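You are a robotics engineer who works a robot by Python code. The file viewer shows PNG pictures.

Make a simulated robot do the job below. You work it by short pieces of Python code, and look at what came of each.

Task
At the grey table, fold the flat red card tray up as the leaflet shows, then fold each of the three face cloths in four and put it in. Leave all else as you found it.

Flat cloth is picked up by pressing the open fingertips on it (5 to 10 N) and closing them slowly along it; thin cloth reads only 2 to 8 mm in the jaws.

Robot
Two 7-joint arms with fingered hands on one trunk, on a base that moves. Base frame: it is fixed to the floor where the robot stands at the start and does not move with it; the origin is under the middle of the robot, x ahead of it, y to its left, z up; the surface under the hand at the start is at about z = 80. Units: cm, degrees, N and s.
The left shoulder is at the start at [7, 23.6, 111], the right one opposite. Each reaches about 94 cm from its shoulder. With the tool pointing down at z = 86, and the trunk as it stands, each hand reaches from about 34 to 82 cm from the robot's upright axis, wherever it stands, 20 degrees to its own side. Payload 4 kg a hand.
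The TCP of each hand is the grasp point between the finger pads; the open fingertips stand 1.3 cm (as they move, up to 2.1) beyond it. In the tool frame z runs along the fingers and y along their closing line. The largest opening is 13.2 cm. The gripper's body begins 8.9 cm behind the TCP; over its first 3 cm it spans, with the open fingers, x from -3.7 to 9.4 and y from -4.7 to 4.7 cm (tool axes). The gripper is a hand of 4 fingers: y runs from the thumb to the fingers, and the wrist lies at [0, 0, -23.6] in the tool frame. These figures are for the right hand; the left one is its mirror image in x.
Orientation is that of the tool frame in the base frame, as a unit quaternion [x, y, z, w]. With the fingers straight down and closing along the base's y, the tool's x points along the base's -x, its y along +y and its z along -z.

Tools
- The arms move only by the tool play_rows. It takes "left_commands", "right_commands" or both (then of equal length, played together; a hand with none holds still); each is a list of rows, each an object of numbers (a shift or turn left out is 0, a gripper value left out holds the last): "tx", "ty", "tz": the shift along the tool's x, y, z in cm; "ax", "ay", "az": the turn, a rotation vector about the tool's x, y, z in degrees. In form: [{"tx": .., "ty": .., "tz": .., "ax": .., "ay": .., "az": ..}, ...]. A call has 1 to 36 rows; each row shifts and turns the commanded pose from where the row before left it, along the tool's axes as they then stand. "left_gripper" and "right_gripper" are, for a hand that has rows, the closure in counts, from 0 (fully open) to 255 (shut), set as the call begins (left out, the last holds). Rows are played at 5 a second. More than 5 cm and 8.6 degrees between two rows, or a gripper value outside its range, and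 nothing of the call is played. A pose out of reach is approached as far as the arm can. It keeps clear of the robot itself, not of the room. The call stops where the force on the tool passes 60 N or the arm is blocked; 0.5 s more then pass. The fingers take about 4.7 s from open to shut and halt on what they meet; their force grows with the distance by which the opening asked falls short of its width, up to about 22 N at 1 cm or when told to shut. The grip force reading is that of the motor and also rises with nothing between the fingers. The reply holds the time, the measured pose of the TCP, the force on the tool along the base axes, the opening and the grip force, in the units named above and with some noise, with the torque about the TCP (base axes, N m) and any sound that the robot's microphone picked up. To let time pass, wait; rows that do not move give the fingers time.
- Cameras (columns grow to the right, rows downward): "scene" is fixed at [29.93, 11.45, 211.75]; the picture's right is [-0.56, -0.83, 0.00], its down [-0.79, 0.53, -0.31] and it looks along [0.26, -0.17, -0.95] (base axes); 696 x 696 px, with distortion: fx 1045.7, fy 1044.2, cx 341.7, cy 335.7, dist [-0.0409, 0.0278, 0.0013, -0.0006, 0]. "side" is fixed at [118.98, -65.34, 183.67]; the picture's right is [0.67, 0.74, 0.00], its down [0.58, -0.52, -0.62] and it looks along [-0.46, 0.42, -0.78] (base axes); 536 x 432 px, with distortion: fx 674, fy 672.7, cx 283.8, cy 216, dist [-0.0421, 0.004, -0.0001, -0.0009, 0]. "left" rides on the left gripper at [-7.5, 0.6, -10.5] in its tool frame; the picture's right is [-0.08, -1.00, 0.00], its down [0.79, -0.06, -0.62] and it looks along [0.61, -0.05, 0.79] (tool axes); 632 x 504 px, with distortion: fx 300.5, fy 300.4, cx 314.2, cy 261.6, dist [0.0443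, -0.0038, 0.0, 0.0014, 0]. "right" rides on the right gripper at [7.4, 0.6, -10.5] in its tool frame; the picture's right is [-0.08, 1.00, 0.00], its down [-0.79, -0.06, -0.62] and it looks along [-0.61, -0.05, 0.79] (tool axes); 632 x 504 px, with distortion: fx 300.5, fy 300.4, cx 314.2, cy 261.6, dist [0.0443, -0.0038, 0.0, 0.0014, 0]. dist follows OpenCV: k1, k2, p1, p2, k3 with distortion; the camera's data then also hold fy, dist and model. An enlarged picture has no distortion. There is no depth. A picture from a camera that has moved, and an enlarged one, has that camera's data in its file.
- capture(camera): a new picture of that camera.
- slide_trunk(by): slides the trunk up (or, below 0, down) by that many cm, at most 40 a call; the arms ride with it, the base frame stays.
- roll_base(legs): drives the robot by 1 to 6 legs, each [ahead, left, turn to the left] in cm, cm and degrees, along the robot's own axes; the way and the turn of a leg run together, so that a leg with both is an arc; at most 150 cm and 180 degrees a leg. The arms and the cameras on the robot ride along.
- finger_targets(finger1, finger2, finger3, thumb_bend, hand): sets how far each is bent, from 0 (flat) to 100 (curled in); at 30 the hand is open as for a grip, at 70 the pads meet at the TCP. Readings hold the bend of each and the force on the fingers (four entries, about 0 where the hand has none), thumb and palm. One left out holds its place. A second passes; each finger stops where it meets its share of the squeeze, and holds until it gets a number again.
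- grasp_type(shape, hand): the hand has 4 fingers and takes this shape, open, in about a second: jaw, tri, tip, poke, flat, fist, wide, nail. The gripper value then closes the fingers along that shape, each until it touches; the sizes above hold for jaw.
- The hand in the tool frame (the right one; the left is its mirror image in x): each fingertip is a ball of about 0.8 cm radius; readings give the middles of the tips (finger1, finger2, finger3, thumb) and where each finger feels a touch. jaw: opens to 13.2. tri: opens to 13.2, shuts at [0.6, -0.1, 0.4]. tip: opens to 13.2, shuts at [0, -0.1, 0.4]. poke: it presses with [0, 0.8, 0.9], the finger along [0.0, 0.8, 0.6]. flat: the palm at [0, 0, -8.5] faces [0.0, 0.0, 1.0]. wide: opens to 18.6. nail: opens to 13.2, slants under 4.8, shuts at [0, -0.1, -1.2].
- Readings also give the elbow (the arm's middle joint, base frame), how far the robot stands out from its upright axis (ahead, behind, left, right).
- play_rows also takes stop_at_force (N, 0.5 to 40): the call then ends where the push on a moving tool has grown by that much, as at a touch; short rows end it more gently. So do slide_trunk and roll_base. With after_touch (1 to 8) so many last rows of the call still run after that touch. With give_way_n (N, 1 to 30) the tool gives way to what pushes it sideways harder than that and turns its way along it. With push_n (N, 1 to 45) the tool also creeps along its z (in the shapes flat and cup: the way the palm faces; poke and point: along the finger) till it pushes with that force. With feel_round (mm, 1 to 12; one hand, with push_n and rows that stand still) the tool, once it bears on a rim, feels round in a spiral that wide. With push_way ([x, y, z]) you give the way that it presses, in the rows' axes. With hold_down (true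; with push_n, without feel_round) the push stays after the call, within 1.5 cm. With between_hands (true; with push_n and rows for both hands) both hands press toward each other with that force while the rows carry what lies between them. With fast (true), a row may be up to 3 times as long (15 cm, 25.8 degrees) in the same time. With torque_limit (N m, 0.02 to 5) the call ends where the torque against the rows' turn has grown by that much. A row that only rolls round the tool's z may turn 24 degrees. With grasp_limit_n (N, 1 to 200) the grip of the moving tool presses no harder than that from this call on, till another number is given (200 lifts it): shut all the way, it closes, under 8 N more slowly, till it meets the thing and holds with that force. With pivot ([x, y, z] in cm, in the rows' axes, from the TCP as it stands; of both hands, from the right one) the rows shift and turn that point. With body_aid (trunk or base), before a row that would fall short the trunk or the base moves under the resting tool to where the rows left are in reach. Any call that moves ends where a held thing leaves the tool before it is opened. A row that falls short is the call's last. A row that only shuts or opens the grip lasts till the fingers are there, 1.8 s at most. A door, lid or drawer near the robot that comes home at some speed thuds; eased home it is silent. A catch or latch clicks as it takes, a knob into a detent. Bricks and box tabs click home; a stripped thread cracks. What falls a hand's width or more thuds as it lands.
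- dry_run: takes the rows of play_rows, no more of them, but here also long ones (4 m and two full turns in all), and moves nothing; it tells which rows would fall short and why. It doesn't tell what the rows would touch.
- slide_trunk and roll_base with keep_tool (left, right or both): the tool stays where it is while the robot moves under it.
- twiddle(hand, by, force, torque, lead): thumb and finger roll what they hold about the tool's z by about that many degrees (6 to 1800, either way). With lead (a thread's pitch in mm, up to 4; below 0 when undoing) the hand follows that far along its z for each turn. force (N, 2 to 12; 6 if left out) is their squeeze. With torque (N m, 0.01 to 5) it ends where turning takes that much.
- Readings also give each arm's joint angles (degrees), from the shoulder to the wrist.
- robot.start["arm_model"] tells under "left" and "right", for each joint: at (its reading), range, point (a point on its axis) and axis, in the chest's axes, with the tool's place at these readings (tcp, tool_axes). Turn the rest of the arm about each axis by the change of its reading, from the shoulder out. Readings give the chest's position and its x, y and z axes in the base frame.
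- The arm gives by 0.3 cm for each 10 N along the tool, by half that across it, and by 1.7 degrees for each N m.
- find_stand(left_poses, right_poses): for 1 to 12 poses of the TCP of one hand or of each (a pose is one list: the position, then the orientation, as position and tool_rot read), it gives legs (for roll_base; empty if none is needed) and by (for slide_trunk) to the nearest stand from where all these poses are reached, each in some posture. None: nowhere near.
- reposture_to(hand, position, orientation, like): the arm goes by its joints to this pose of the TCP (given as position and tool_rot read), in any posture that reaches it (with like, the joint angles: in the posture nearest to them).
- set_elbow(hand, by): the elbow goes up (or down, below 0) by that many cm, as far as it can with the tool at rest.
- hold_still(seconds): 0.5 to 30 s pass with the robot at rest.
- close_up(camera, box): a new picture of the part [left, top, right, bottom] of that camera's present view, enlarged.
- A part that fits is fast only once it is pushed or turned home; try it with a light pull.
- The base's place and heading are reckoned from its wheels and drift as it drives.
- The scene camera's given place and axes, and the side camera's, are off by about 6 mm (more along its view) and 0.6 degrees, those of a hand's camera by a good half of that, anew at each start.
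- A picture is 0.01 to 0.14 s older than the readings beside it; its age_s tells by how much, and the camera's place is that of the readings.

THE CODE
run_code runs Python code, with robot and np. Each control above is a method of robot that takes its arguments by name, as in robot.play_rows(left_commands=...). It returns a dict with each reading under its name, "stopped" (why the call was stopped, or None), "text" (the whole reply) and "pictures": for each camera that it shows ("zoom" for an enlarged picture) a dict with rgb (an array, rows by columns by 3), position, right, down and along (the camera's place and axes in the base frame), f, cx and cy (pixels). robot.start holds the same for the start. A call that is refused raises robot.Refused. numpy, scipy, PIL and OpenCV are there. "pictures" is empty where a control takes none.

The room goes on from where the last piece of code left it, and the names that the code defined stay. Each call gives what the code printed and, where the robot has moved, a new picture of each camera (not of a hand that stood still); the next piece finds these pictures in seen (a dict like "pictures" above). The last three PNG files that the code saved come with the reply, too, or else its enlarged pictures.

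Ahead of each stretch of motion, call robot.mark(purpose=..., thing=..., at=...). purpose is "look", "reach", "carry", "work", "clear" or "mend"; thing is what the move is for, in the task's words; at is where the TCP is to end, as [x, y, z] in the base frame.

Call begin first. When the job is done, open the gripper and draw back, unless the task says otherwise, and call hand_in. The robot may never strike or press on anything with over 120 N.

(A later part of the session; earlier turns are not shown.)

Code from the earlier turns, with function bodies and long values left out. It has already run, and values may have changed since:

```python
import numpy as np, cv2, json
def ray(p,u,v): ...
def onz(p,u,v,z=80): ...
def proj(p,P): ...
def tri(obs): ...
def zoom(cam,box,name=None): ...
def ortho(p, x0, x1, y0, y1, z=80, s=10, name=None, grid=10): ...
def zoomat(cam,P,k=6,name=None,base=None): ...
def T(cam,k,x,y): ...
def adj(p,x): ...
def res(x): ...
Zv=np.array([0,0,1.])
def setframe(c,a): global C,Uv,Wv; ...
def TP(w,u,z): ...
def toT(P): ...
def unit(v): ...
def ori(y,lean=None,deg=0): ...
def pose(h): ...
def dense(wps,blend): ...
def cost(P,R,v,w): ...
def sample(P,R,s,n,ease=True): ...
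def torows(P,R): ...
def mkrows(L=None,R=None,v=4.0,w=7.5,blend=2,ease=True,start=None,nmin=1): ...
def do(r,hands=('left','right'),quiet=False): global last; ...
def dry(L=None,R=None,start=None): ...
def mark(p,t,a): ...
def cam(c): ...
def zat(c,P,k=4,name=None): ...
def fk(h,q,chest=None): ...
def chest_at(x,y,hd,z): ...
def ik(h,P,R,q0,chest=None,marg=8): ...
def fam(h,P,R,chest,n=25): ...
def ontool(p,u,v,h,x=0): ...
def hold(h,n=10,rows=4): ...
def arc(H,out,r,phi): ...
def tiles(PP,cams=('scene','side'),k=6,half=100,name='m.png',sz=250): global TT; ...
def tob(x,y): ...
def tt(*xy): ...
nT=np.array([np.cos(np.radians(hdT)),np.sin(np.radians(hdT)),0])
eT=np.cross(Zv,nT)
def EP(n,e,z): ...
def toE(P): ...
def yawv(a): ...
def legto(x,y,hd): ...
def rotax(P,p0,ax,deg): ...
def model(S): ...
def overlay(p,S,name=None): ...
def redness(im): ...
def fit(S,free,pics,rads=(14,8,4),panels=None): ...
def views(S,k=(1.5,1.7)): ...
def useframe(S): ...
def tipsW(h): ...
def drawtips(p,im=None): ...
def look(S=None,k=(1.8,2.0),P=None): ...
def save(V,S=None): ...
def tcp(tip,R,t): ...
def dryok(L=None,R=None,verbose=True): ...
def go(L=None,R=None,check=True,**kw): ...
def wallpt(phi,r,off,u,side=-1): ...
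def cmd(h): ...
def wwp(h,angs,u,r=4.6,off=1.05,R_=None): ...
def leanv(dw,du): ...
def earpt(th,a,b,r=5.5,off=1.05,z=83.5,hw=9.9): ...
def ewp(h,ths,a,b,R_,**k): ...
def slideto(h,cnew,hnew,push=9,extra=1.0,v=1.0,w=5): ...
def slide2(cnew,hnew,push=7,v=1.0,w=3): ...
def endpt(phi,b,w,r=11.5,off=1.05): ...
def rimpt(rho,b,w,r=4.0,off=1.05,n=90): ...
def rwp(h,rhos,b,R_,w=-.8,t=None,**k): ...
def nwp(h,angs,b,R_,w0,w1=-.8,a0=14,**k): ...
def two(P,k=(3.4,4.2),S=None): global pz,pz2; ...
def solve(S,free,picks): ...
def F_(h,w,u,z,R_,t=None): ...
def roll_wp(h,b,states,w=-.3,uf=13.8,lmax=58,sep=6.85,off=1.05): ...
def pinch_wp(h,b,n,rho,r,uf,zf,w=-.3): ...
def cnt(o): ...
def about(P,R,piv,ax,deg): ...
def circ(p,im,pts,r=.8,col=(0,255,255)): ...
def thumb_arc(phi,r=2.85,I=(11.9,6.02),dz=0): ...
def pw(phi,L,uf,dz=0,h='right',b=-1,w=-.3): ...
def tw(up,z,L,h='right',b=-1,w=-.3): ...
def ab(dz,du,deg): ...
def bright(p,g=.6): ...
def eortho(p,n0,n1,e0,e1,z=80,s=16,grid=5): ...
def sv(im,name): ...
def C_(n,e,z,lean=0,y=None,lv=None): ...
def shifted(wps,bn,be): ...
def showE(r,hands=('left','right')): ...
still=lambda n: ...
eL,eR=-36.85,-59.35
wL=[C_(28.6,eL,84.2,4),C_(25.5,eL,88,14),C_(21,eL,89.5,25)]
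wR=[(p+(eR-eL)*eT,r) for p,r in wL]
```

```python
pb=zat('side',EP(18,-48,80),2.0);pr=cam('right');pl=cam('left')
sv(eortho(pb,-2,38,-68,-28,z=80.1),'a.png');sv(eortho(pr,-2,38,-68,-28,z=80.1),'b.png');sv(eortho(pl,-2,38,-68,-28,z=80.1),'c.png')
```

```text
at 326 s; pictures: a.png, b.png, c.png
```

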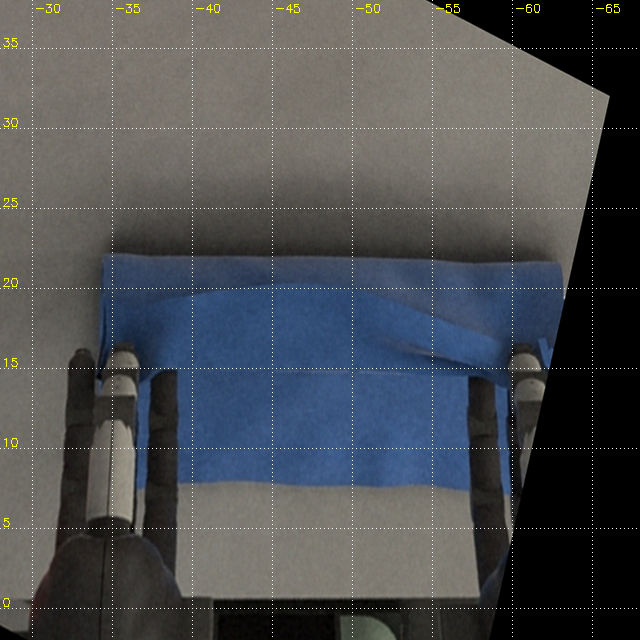

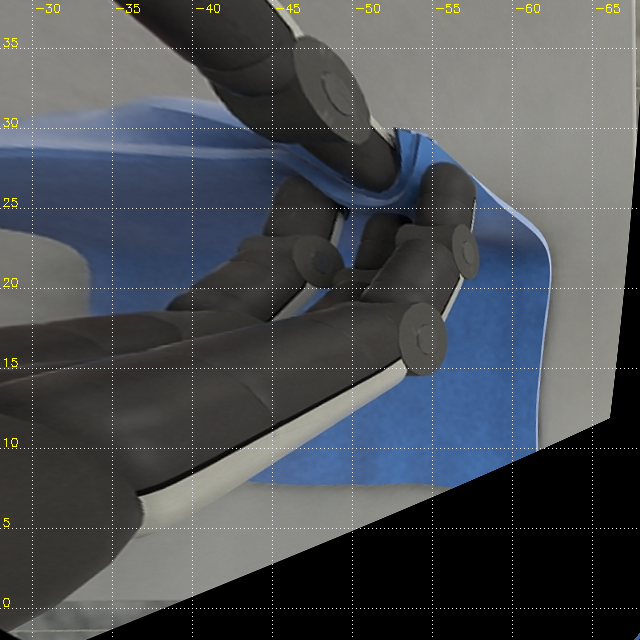

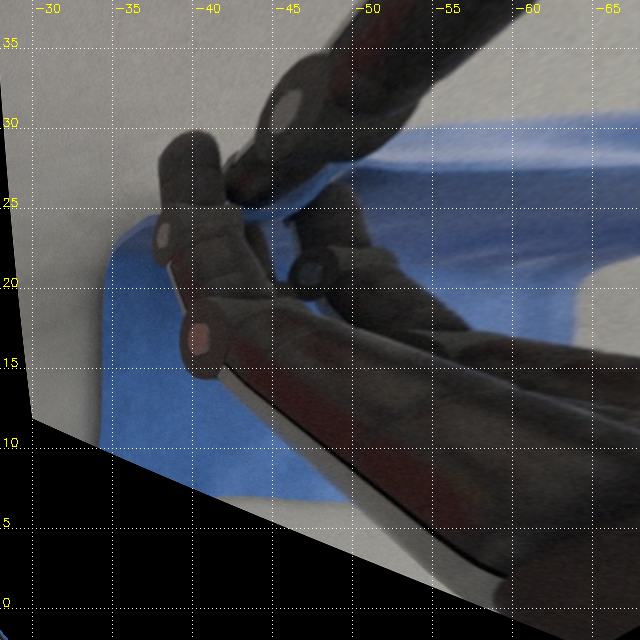

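```python
def both(ws,eL,eR): return [C_(n,eL,z,l) for n,z,l in ws],[C_(n,eR,z,l) for n,z,l in ws]
eL,eR=-36.9,-59.2
wL,wR=both([(16,87.8,35),(12.6,84.8,42),(11.2,82.9,42)],eL,eR)
mark('work','blue face cloth: first fold',wL[-1][0])
r=go(L=wL,R=wR,v=1.2,w=4,blend=1.2)
zat('right',pose('right')[0],1.6,'c.png')
wL,wR=both([(10.6,83.6,42),(7,85,42),(5,90,35)],eL,eR)
mark('clear','blue face cloth',wL[-1][0])
go(L=wL[:1],R=wR[:1],v=.25,ease=False,left_gripper=cnt(3.5),right_gripper=cnt(3.5),quiet=True)
r=go(L=wL[1:],R=wR[1:],v=1.2,w=4,blend=1.2)
pb=zat('side',EP(15,-48,80),2.4,'a.png');sv(eortho(pb,-2,38,-68,-28,z=80.3),'b.png')
```

```text
t 328.7 stopped None
left E [ 11.13 -36.83  82.78] F(nez) [ 0.7 -2.6 -0.1] open 0.0 grip 16.1 bend [77.0, 67.0, 72.0, 70.0] ff [0.0, 0.0, 0.1, 0.0, 0.0, 0.1] touch None q [ 102   18 -123  124  -70  -48   16]
right E [ 11.19 -59.29  82.83] F(nez) [-0.1  4.4  0.4] open 0.0 grip 15.7 bend [74.0, 67.0, 72.0, 70.0] ff [0.0, 0.0, 0.0, 0.1, 0.0, 0.0] touch None q [ 101   26 -123  127  -68  -50    9]
t 332.9 stopped None
left E [  4.96 -36.93  90.  ] F(nez) [ 0.  -0.1  0. ] open 3.66 grip 0.0 bend [60.0, 59.0, 59.0, 59.0] ff [0.1, 0.1, 0.1, 0.0, 0.1, 0.0] touch None q [ 121   14 -122  138  -69  -28   30]
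right E [  5.01 -59.24  90.01] F(nez) [-0.3  1.2  0.4] open 3.49 grip 0.0 bend [59.0, 59.0, 59.0, 60.0] ff [0.1, 0.0, 0.1, 0.1, 0.1, 0.1] touch None q [ 118   24 -122  141  -71  -31   24]
at 333 s; pictures: scene, right, left, side, c.png, a.png, b.png
```

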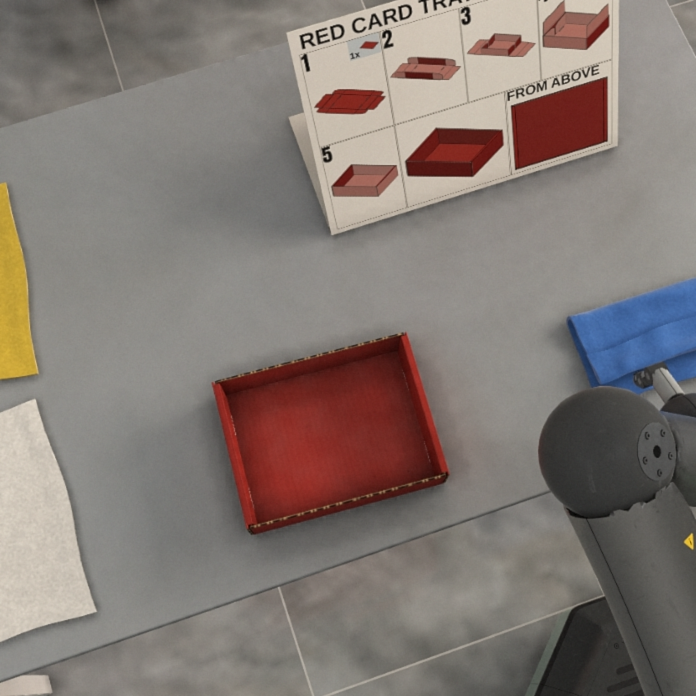

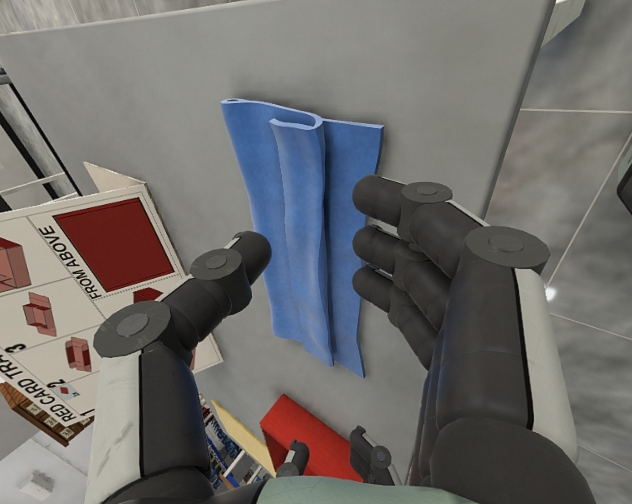

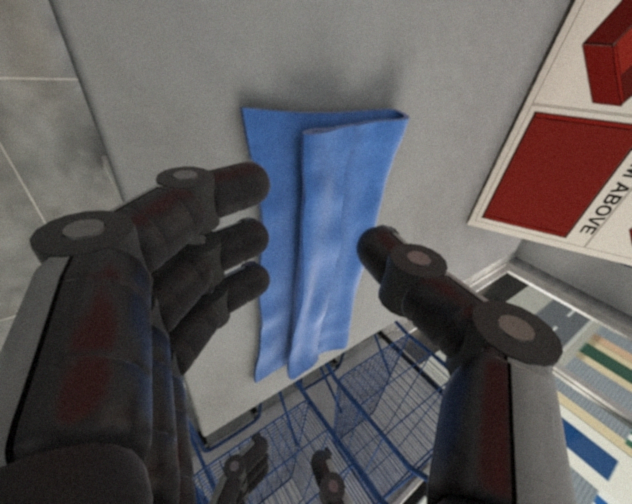

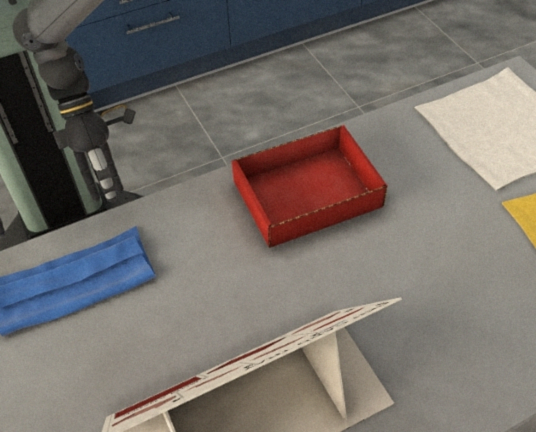

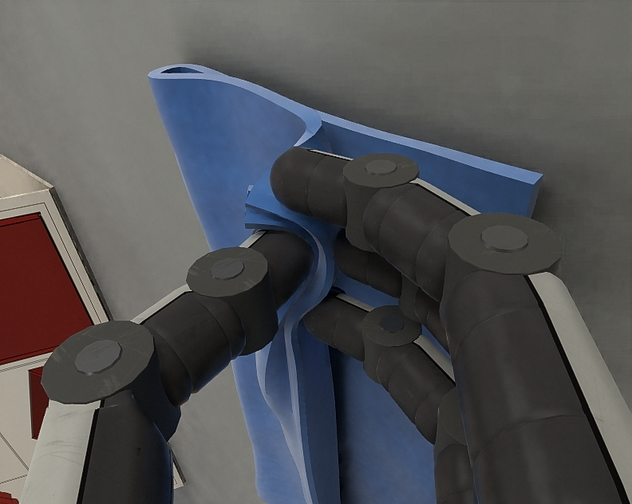

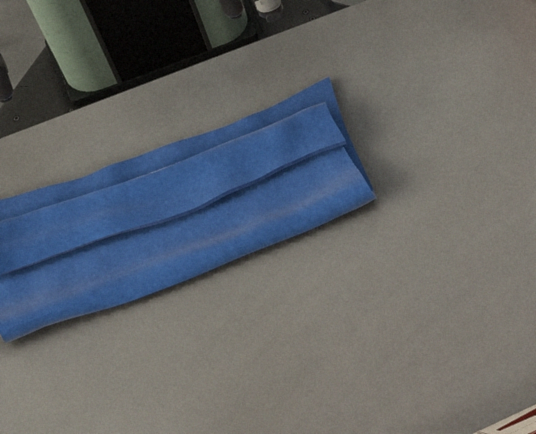

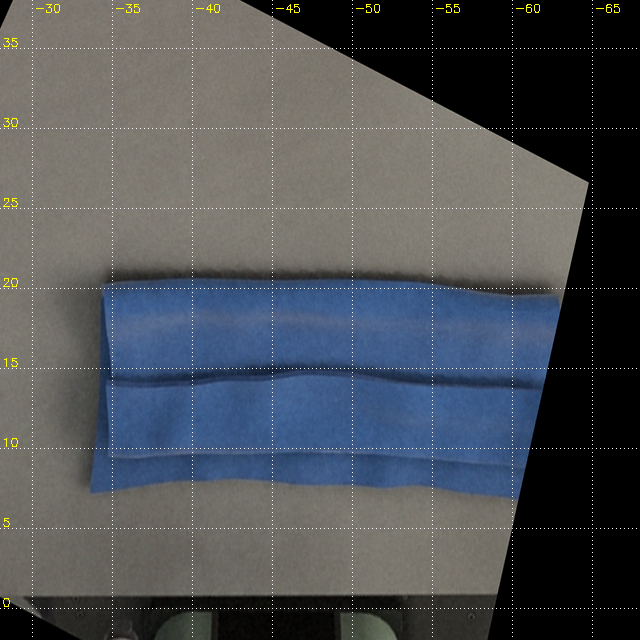

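```python
pr=zat('right',EP(14,-61,81),3.5,'a.png');pl=zat('left',EP(14,-35,81),3.5,'b.png');ps=zat('scene',EP(14,-38,81),6,'c.png')
```

```text
at 333 s; pictures: a.png, b.png, c.png
```

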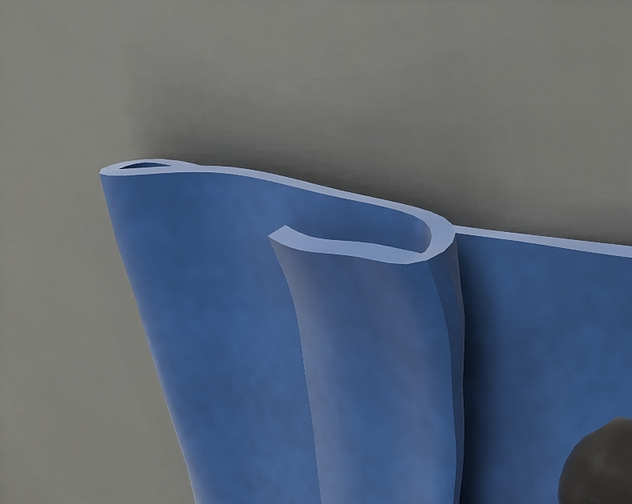

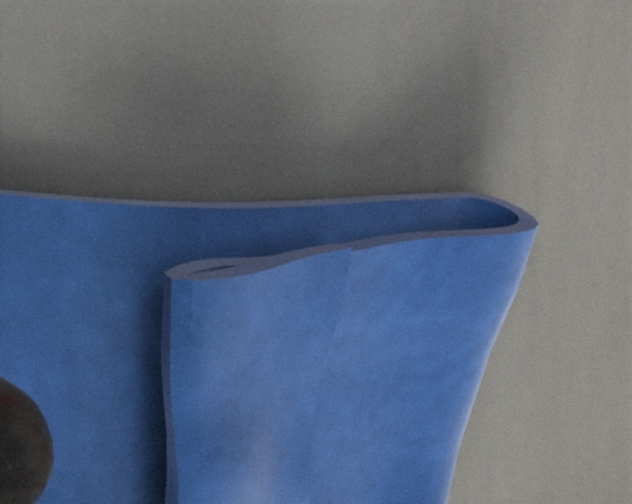

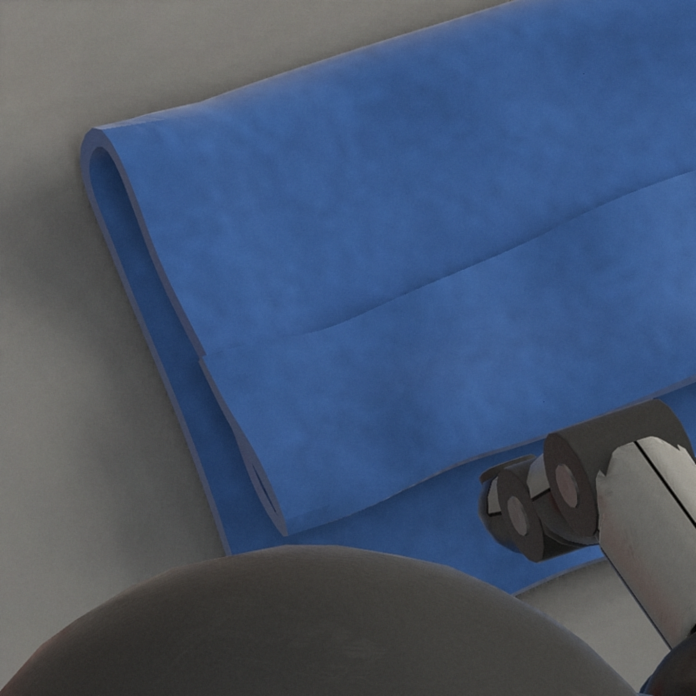

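```python
def T3(nm,obs):
    X,e=tri(obs);print(nm,toE(X),np.round(e,2));return X
T3('hem L corner',[(pl,352,249),(ps,200,356),(pb,345,145)])
T3('ridge L',[(pl,166,274),(ps,286,535)])
T3('crease L',[(pl,537,226),(ps,92,130),(pb,375,199)])
T3('near L',[(seen['left'],243,108),(pb,331,78)])
for z in(80.7,81.0,81.3): print('hem R corner',toE(onz(pr,269,238,z)),'ridge',toE(onz(pr,455,235,z)),'crease',toE(onz(pr,100,173,z)))
print('near R',toE(onz(seen['right'],384,127,80.1)))
```

```text
hem L corner [ 14.92 -34.91  81.02] [0.15 0.11 0.04]
ridge L [ 10.75 -35.31  80.27] [0.07 0.07]
crease L [ 20.67 -34.73  80.97] [0.29 0.16 0.19]
near L [  6.84 -33.61  79.68] [0.2 0.2]
hem R corner [ 15.6  -61.06  80.7 ] ridge [ 10.75 -61.5   80.7 ] crease [ 20.66 -62.06  80.7 ]
hem R corner [ 15.3  -61.15  81.  ] ridge [ 10.54 -61.59  81.  ] crease [ 20.28 -62.14  81.  ]
hem R corner [ 15.01 -61.25  81.3 ] ridge [ 10.33 -61.68  81.3 ] crease [ 19.9  -62.21  81.3 ]
near R [  6.67 -61.34  80.1 ]
at 333 s; pictures: none, as the robot has not moved
```

```python
eL,eR=-37.5,-58.7
wL,wR=both([(12.5,86,6),(13.6,84,0),(13.6,82.6,0)],eL,eR)
mark('mend','turned-back hem of the blue face cloth',wL[-1][0])
r=go(L=wL,R=wR,v=1.6,w=5,blend=1.0,left_gripper=cnt(2.6),right_gripper=cnt(2.6),quiet=True)
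r=do(robot.play_rows(left_commands=still(3),right_commands=still(3),push_n=5))
zat('right',pose('right')[0]-1.0*Zv,2,'c.png')
r=do(robot.play_rows(left_commands=still(2),right_commands=still(2),push_n=5,left_gripper=255,right_gripper=255,grasp_limit_n=7))
zat('left',pose('left')[0]-1.0*Zv,2,'a.png');zat('right',pose('right')[0]-1.0*Zv,2,'b.png');
```

```text
t 336.6 stopped None
left E [ 13.59 -37.44  82.34] F(nez) [-0.1  0.2  1.7] open 2.54 grip 0.1 bend [62.0, 62.0, 62.0, 62.0] ff [0.1, 0.0, 0.0, 0.0, 0.0, 0.0] touch None q [ 107   16 -124   92  -60   16  -15]
right E [ 13.57 -58.65  82.21] F(nez) [-0.2 -0.1  2.1] open 2.58 grip 0.0 bend [62.0, 62.0, 62.0, 62.0] ff [0.0, 0.1, 0.0, 0.0, 0.1, 0.0] touch None q [ 106   21 -122   93  -63   14  -19]
t 338.8 stopped None
left E [ 13.62 -37.47  82.22] F(nez) [ 0.7 -0.   5.1] open 0.0 grip 6.6 bend [73.0, 69.0, 72.0, 70.0] ff [0.0, 0.0, 0.1, 0.0, 0.0, 0.0] touch None q [ 107   15 -124   92  -60   15  -15]
right E [ 13.52 -58.67  82.16] F(nez) [-1.1  1.   4.7] open 0.0 grip 6.8 bend [72.0, 68.0, 72.0, 70.0] ff [0.0, 0.0, 0.0, 0.0, 0.0, 0.0] touch None q [ 106   21 -122   93  -63   14  -19]
at 339 s; pictures: scene, right, left, side, c.png, a.png, b.png
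```

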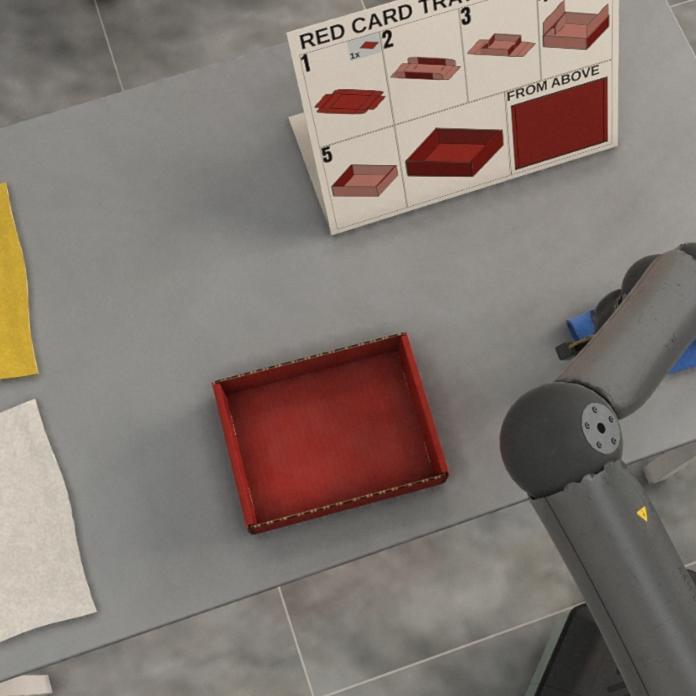

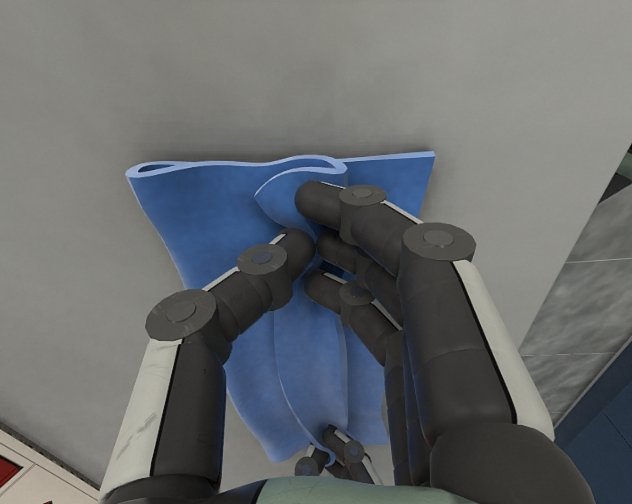

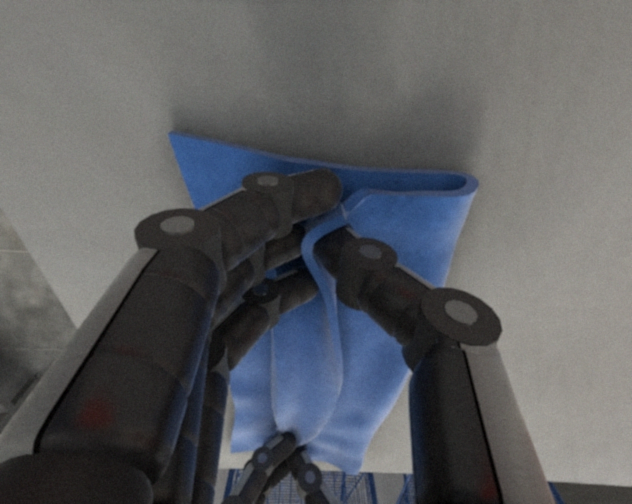

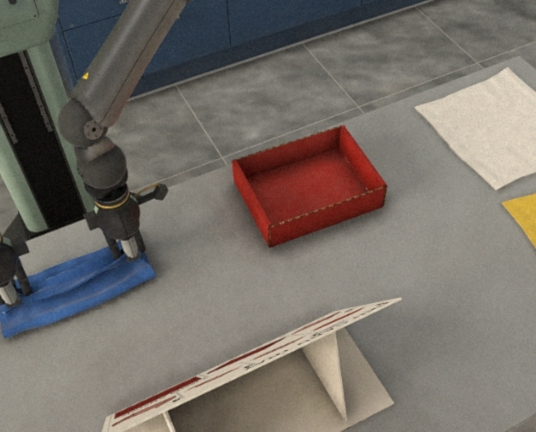

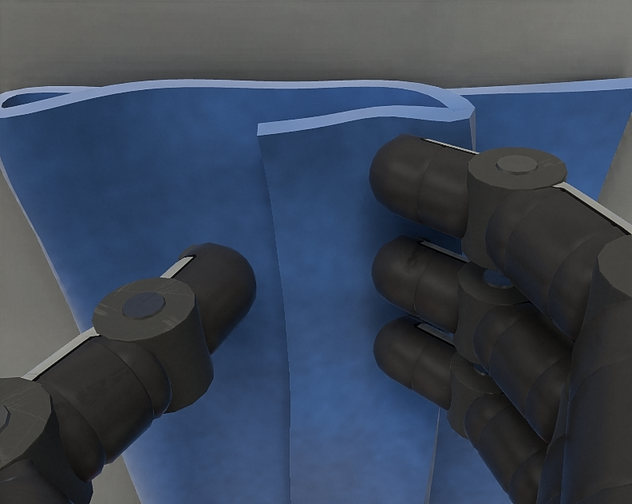

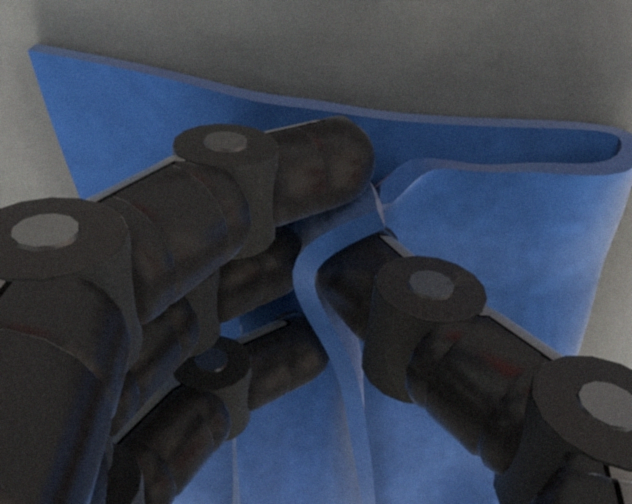

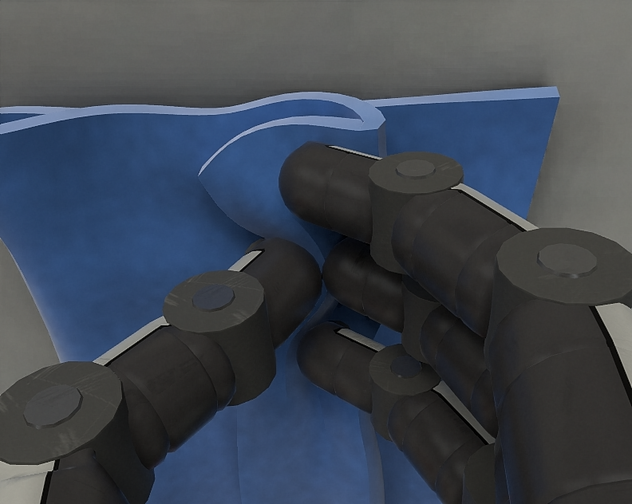

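```python
wL,wR=both([(13.5,85.5,6)],eL,eR)
mark('mend','turned-back hem of the blue face cloth',wL[-1][0])
r=go(L=wL,R=wR,v=.8,w=4,grasp_limit_n=16,left_gripper=255,right_gripper=255,start={h:cmd(h) for h in('left','right')})
zat('left',pose('left')[0]-2.0*Zv,2,'a.png');zat('right',pose('right')[0]-2.0*Zv,2,'b.png');zat('side',EP(14,-48,82),3,'c.png');
```

```text
t 340.7 stopped None
left E [ 13.51 -37.49  85.41] F(nez) [0.4 0.3 0. ] open 0.0 grip 16.6 bend [76.0, 67.0, 74.0, 70.0] ff [0.1, 0.0, 0.0, 0.0, 0.0, 0.0] touch None q [ 111   18 -122   99  -61   10  -10]
right E [ 13.56 -58.73  85.46] F(nez) [ 0.1  0.5 -0.1] open 0.0 grip 2.6 bend [73.0, 68.0, 73.0, 70.0] ff [0.1, 0.1, 0.1, 0.1, 0.0, 0.0] touch None q [ 110   24 -120  101  -64    8  -14]
at 341 s; pictures: scene, right, left, side, a.png, b.png, c.png
```

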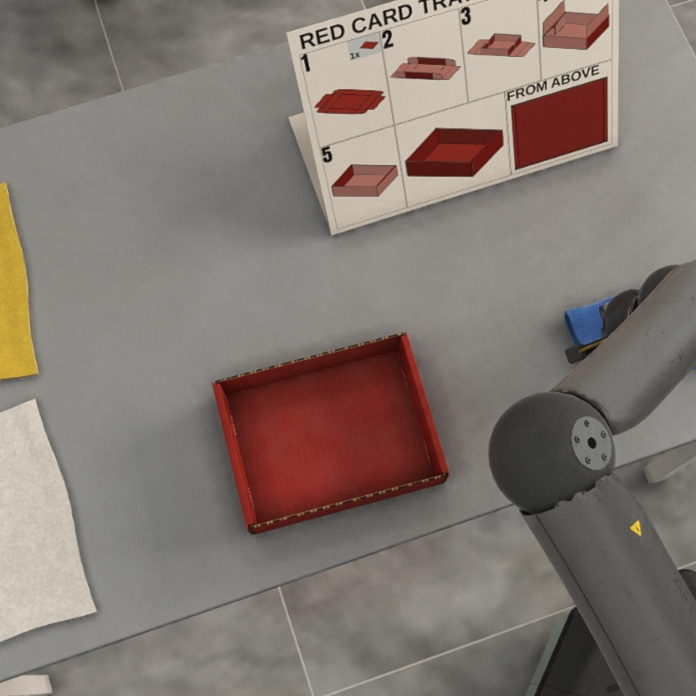

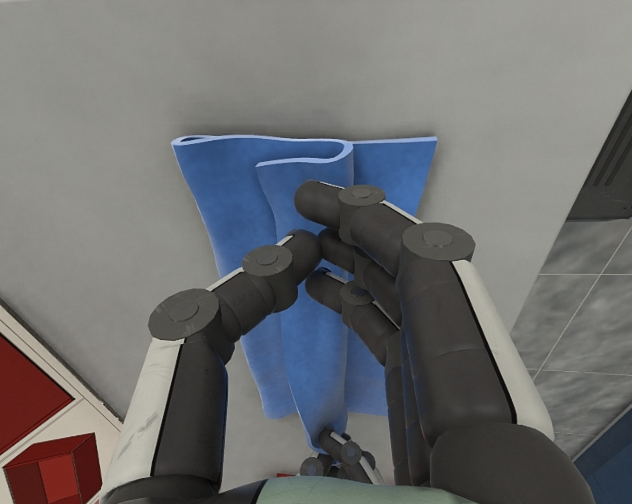

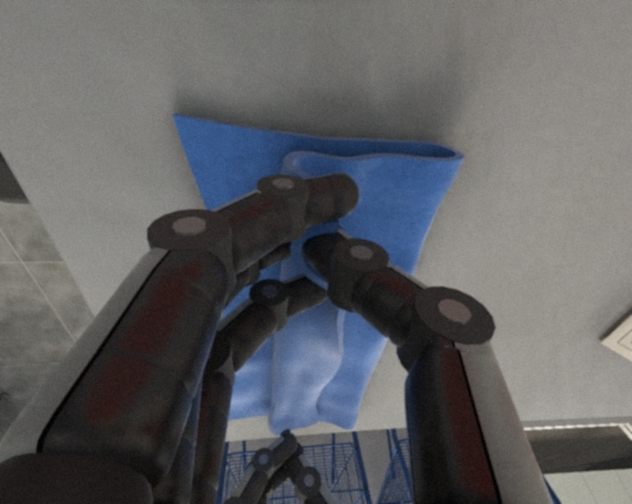

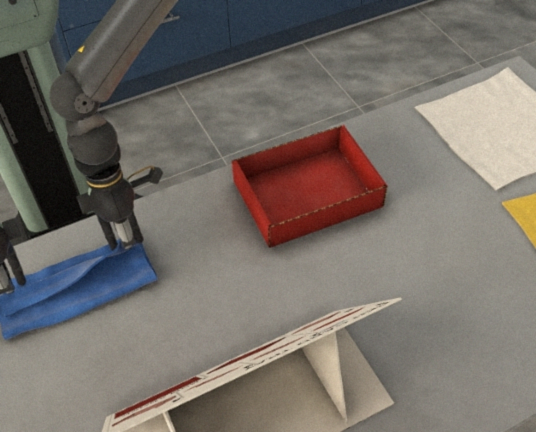

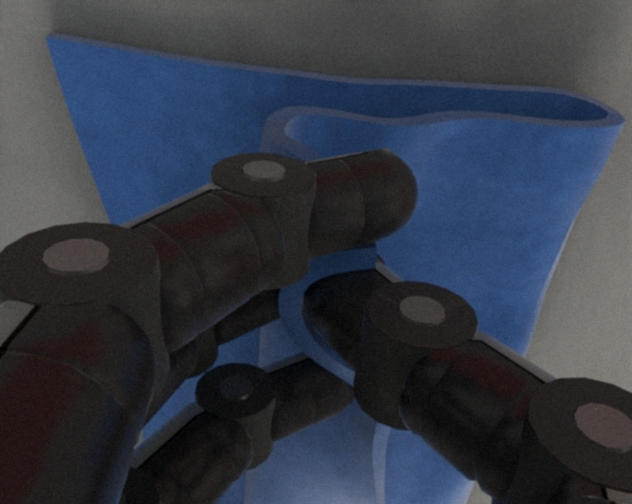

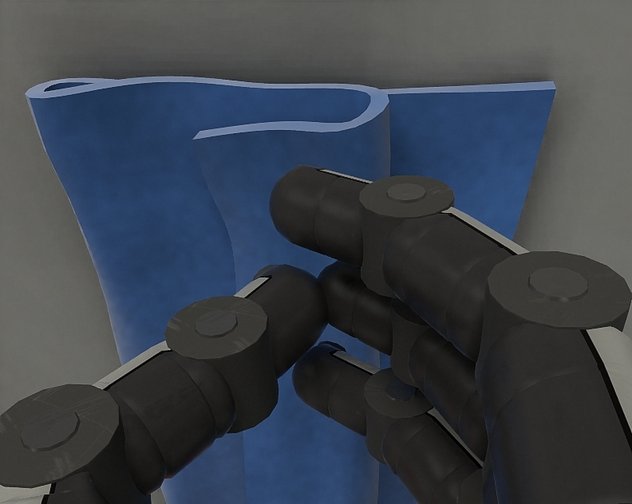

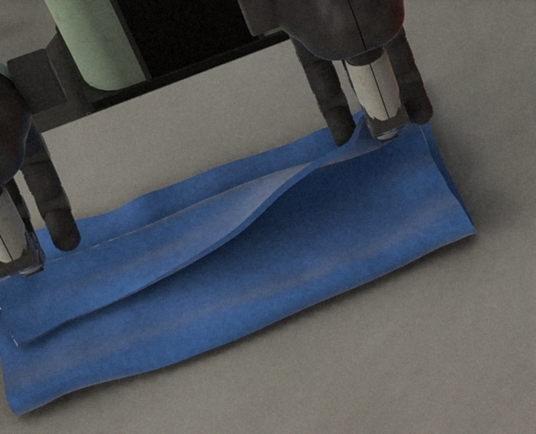

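```python
wL=[C_(12.2,-37.3,87.6,20),C_(10.2,-37.0,87.0,32)]
wR=[C_(13.8,eR,86.5,0)]
mark('mend','turned-back hem of the blue face cloth',wL[-1][0])
r=go(L=wL,R=wR,v=.8,w=4,blend=1,right_gripper=cnt(3.6))
zat('left',pose('left')[0]-4.0*Zv,1.6,'a.png');zat('right',pose('right')[0]-4.0*Zv,2,'b.png');zat('side',EP(14,-48,82),3,'c.png');
```

```text
t 343.2 stopped None
left E [ 10.19 -37.01  87.01] F(nez) [0.5 0.  0.3] open 0.0 grip 15.8 bend [76.0, 67.0, 74.0, 70.0] ff [0.0, 0.0, 0.1, 0.1, 0.0, 0.0] touch None q [ 115   18 -124  126  -63  -26   14]
right E [ 13.75 -58.7   86.46] F(nez) [ 0.1  0.5 -0.2] open 3.65 grip 0.0 bend [59.0, 59.0, 59.0, 59.0] ff [0.1, 0.0, 0.0, 0.0, 0.1, 0.0] touch None q [ 110   22 -120   95  -66   16  -18]
at 343 s; pictures: scene, right, left, side, a.png, b.png, c.png
```

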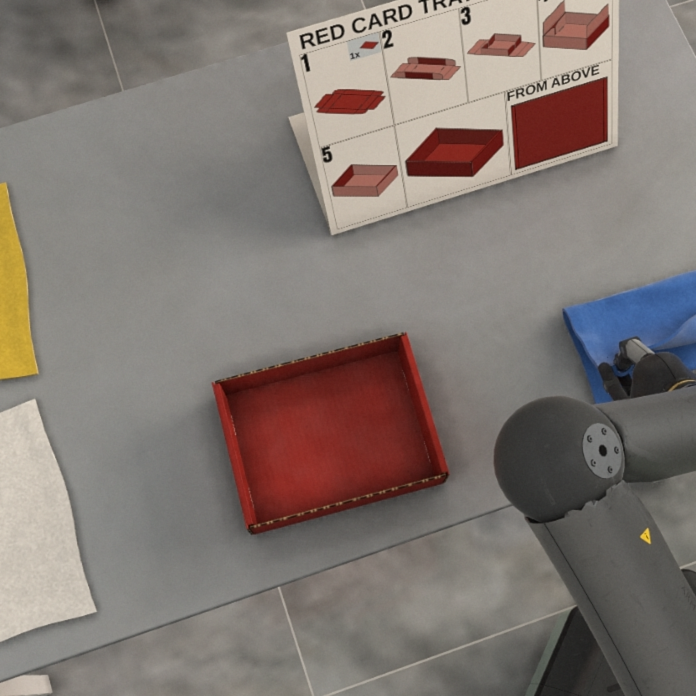

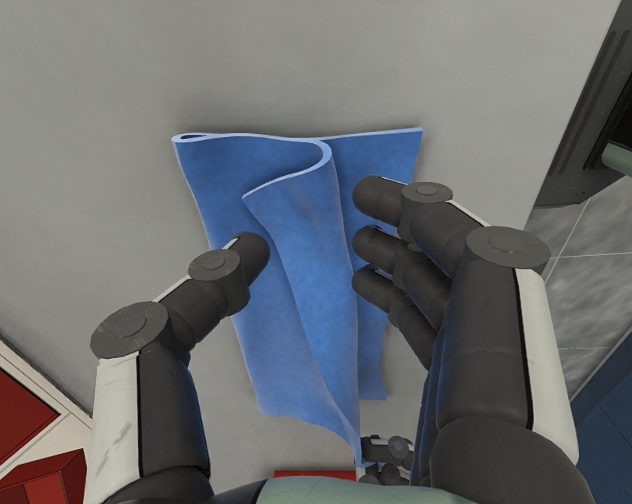

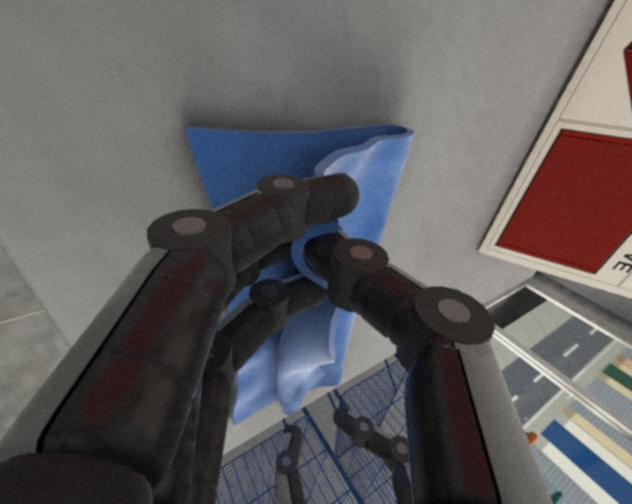

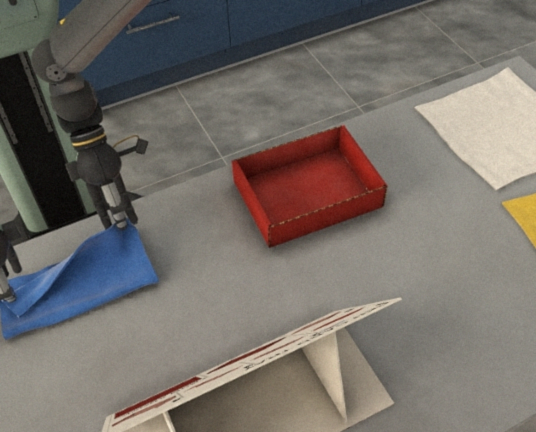

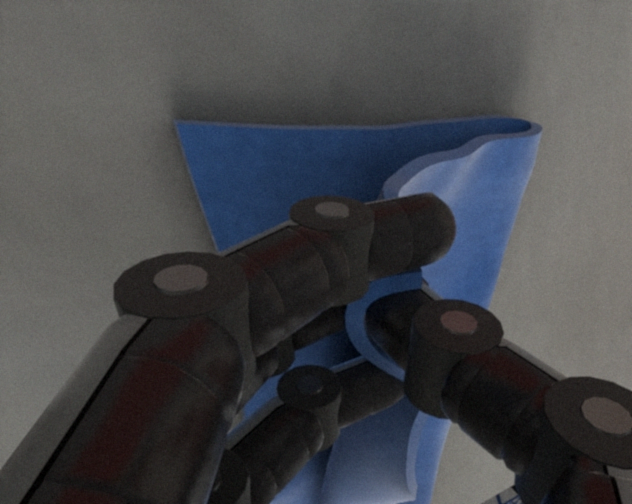

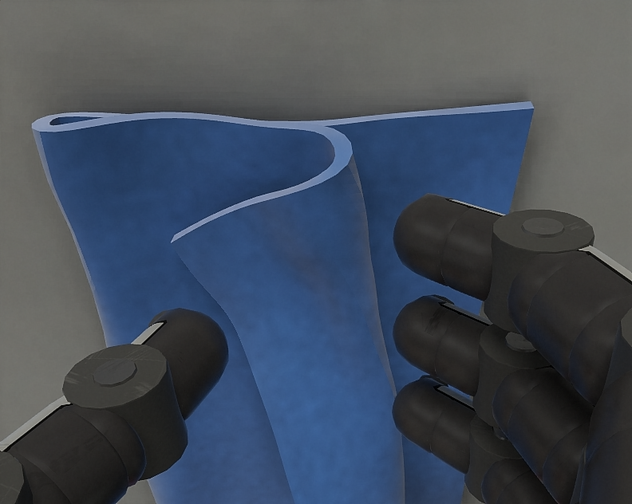

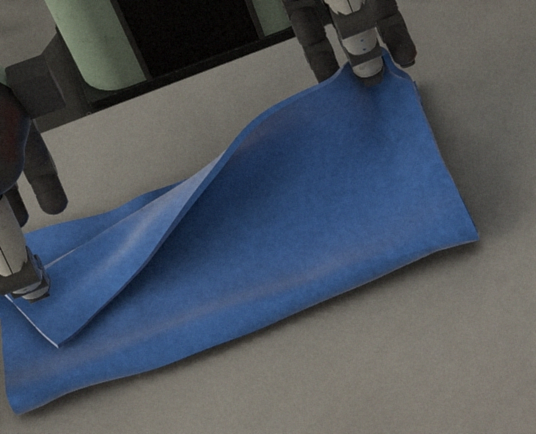

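```python
pr=zat('right',pose('right')[0]-4.0*Zv,2);pb=zat('side',EP(14,-48,82),3);pl=zat('left',EP(14,-58,82),4,'a.png')
Xc=T3('corner',[(pr,172,241),(pb,59,347)])
def epi(p1,uv,p2,poly):
    # 3D point on ray p1(uv) whose image in p2 lies on polyline
    o,d=ray(p1,*uv);ts=np.linspace(5,160,6000);X=o+ts[:,None]*d;q=proj(p2,X);poly=np.array(poly,float);best=np.full(len(ts),1e9)
    for a,b in zip(poly[:-1],poly[1:]):
        t=np.clip((q-a)@(b-a)/((b-a)@(b-a)),0,1);best=np.minimum(best,np.linalg.norm(q-a-t[:,None]*(b-a),axis=1))
    i=best.argmin();return X[i],best[i]
edge=[(59,347),(100,315),(150,258),(190,205),(225,155),(260,118)]
for uv in[(200,278),(225,312),(250,370),(270,430),(293,500)]:
    X,e=epi(pr,uv,pb,edge);print(uv,toE(X),round(e,1))
print('near R',toE(onz(pr,533,104,80.1)),'crease',toE(onz(pr,32,125,80.8)),'ridge',toE(onz(pr,352,155,81.3)))
pl2=zat('left',pose('left')[0]-4.0*Zv,1.6);print('near L',toE(onz(pl2,175,122,80.1)),'crease',toE(onz(pl2,542,129,80.8)))
sv(eortho(zat('side',EP(15,-48,80),2.4),-2,38,-68,-28,z=80.3),'b.png')
```

```text
corner [ 17.88 -58.9   81.38] [0.14 0.14]
(200, 278) [ 17.3  -57.49  81.28] 0.0
(225, 312) [ 16.77 -56.26  81.26] 0.1
(250, 370) [ 16.19 -54.53  81.99] 0.1
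(270, 430) [ 15.71 -52.79  82.91] 0.0
(293, 500) [ 15.13 -50.83  84.15] 0.2
near R [  7.92 -61.3   80.1 ] crease [ 20.86 -61.96  80.8 ] ridge [ 12.71 -60.74  81.3 ]
near L [  7.27 -33.76  80.1 ] crease [ 22.07 -34.83  80.8 ]
at 343 s; pictures: a.png, b.png
```

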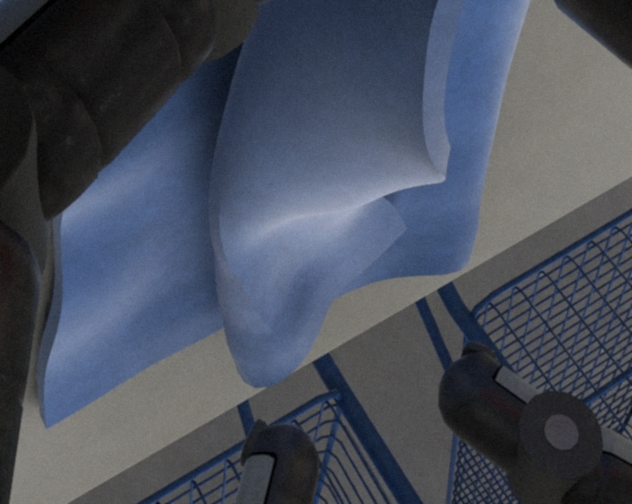

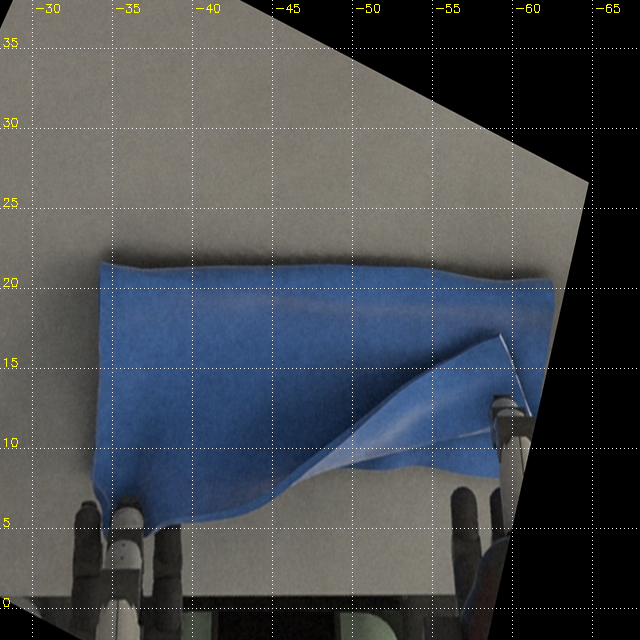

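```python
Rm=ori(-nT,-nT,-15);tb5=np.array([0,-3.45,.3])
def TH(n,e,z,R_=Rm,t=tb5): return (tcp(EP(n,e,z),R_,t),R_)
wR=[TH(18,-53.3,85.8),TH(17.7,-52.8,82.15),TH(15.4,-53.4,82.15)]
mark('mend','turned-back corner of the blue face cloth',wR[-1][0])
r=go(R=wR,v=.9,w=4,blend=.6,right_gripper=cnt(5))
zat('right',pose('right')[0],1.6,'a.png')
r=go(R=[(np.array(EP(14.2,-56.3,83.0)),Rm)],v=.42,ease=False,right_gripper=255,tail=3)
zat('right',pose('right')[0],1.6,'b.png');zat('side',EP(14,-48,82),3,'c.png');
```

```text
t 347.3 stopped None
right E [ 12.14 -53.48  83.34] F(nez) [ 0.8 -0.3 -0.1] open 4.98 grip 0.0 bend [55.0, 55.0, 55.0, 55.0] ff [0.0, 0.0, 0.0, 0.1, 0.0, 0.0] touch None q [ 103    8 -121   74  -72   34  -26]
t 350.2 stopped None
right E [ 14.21 -56.24  83.05] F(nez) [0.  1.1 0. ] open 0.0 grip 15.8 bend [75.0, 69.0, 74.0, 70.0] ff [0.0, 0.0, 0.1, 0.0, 0.0, 0.0] touch None q [ 103    9 -124   70  -72   36  -32]
at 350 s; pictures: scene, right, side, a.png, b.png, c.png
```

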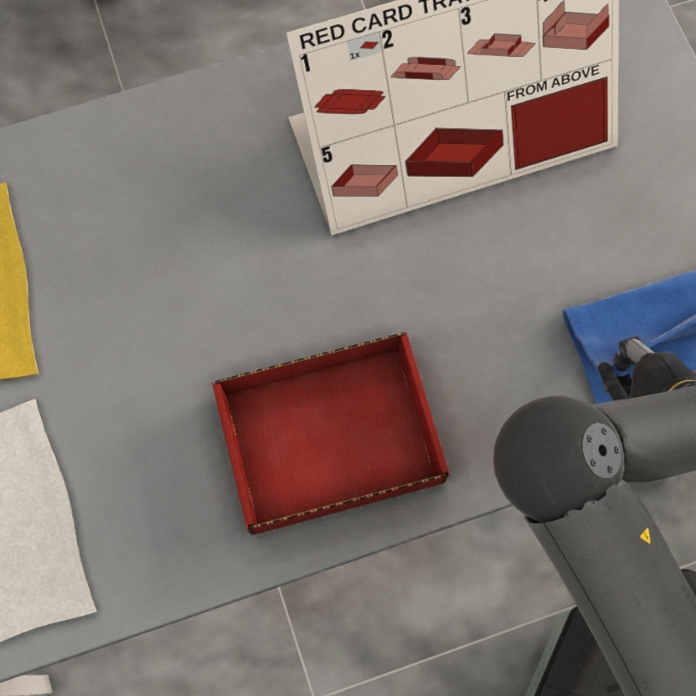

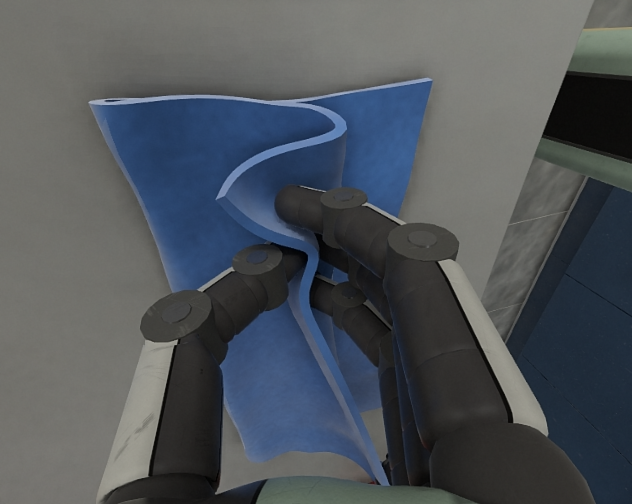

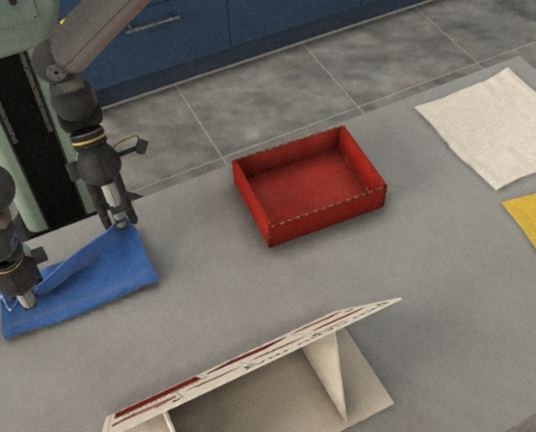

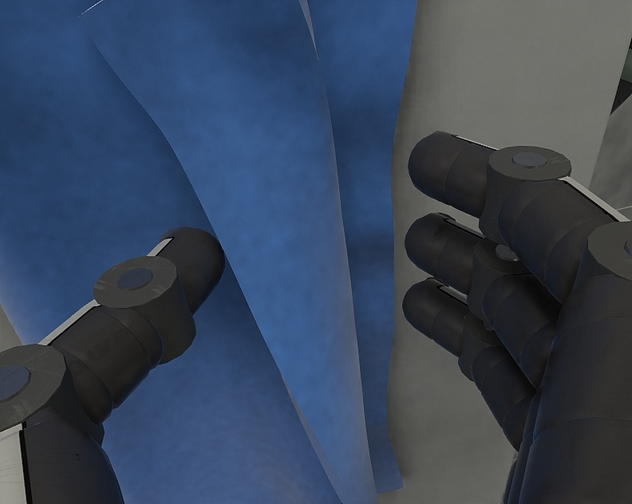

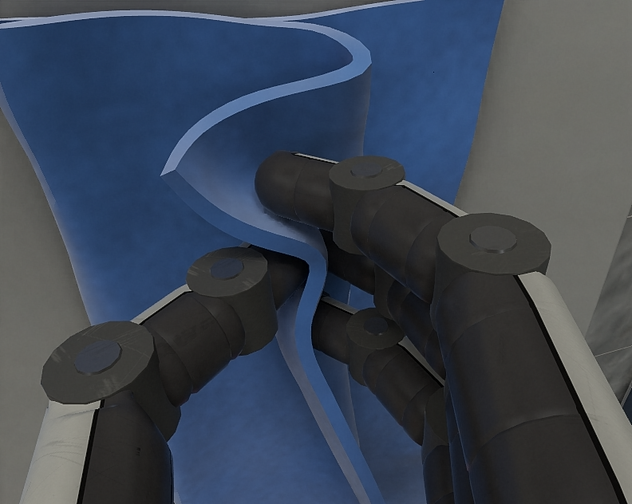

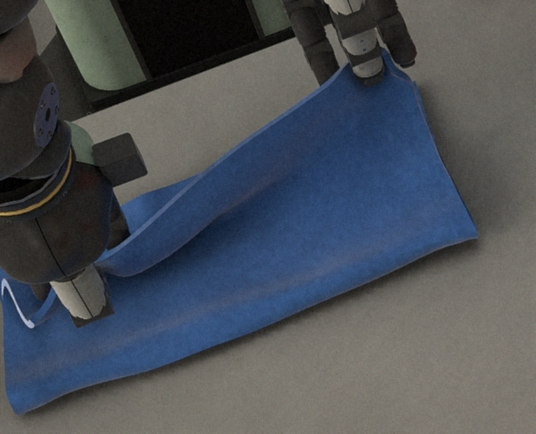

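```python
wR=[C_(13.9,-56.8,87.5,5),C_(12.6,-57.4,89.2,27),C_(10.4,-57.5,85.8,40),C_(9.7,-57.5,82.9,42)]
wL=[C_(10.4,-36.8,87.3,32),C_(10.8,-36.6,88.0,32),C_(9.2,-36.4,85.6,40),C_(8.5,-36.3,82.9,42)]
mark('work','blue face cloth: first fold',wR[-1][0])
r=go(L=wL,R=wR,v=1.0,w=4.5,blend=1)
zat('left',pose('left')[0]-1.0*Zv,1.4,'a.png');zat('right',pose('right')[0]-1.0*Zv,1.4,'b.png');zat('side',EP(14,-48,82),3,'c.png');
```

```text
t 354.4 stopped None
left E [  8.48 -36.43  82.98] F(nez) [ 0.8 -5.4  0.2] open 0.0 grip 15.5 bend [76.0, 67.0, 74.0, 70.0] ff [0.0, 0.0, 0.0, 0.1, 0.0, 0.0] touch None q [ 108   11 -131  129  -69  -47   28]
right E [  9.71 -57.38  82.96] F(nez) [-0.1  6.8  0.2] open 0.0 grip 15.9 bend [76.0, 69.0, 73.0, 70.0] ff [0.1, 0.0, 0.0, 0.0, 0.1, 0.0] touch None q [ 105   18 -128  128  -68  -49   20]
at 354 s; pictures: scene, right, left, side, a.png, b.png, c.png
```

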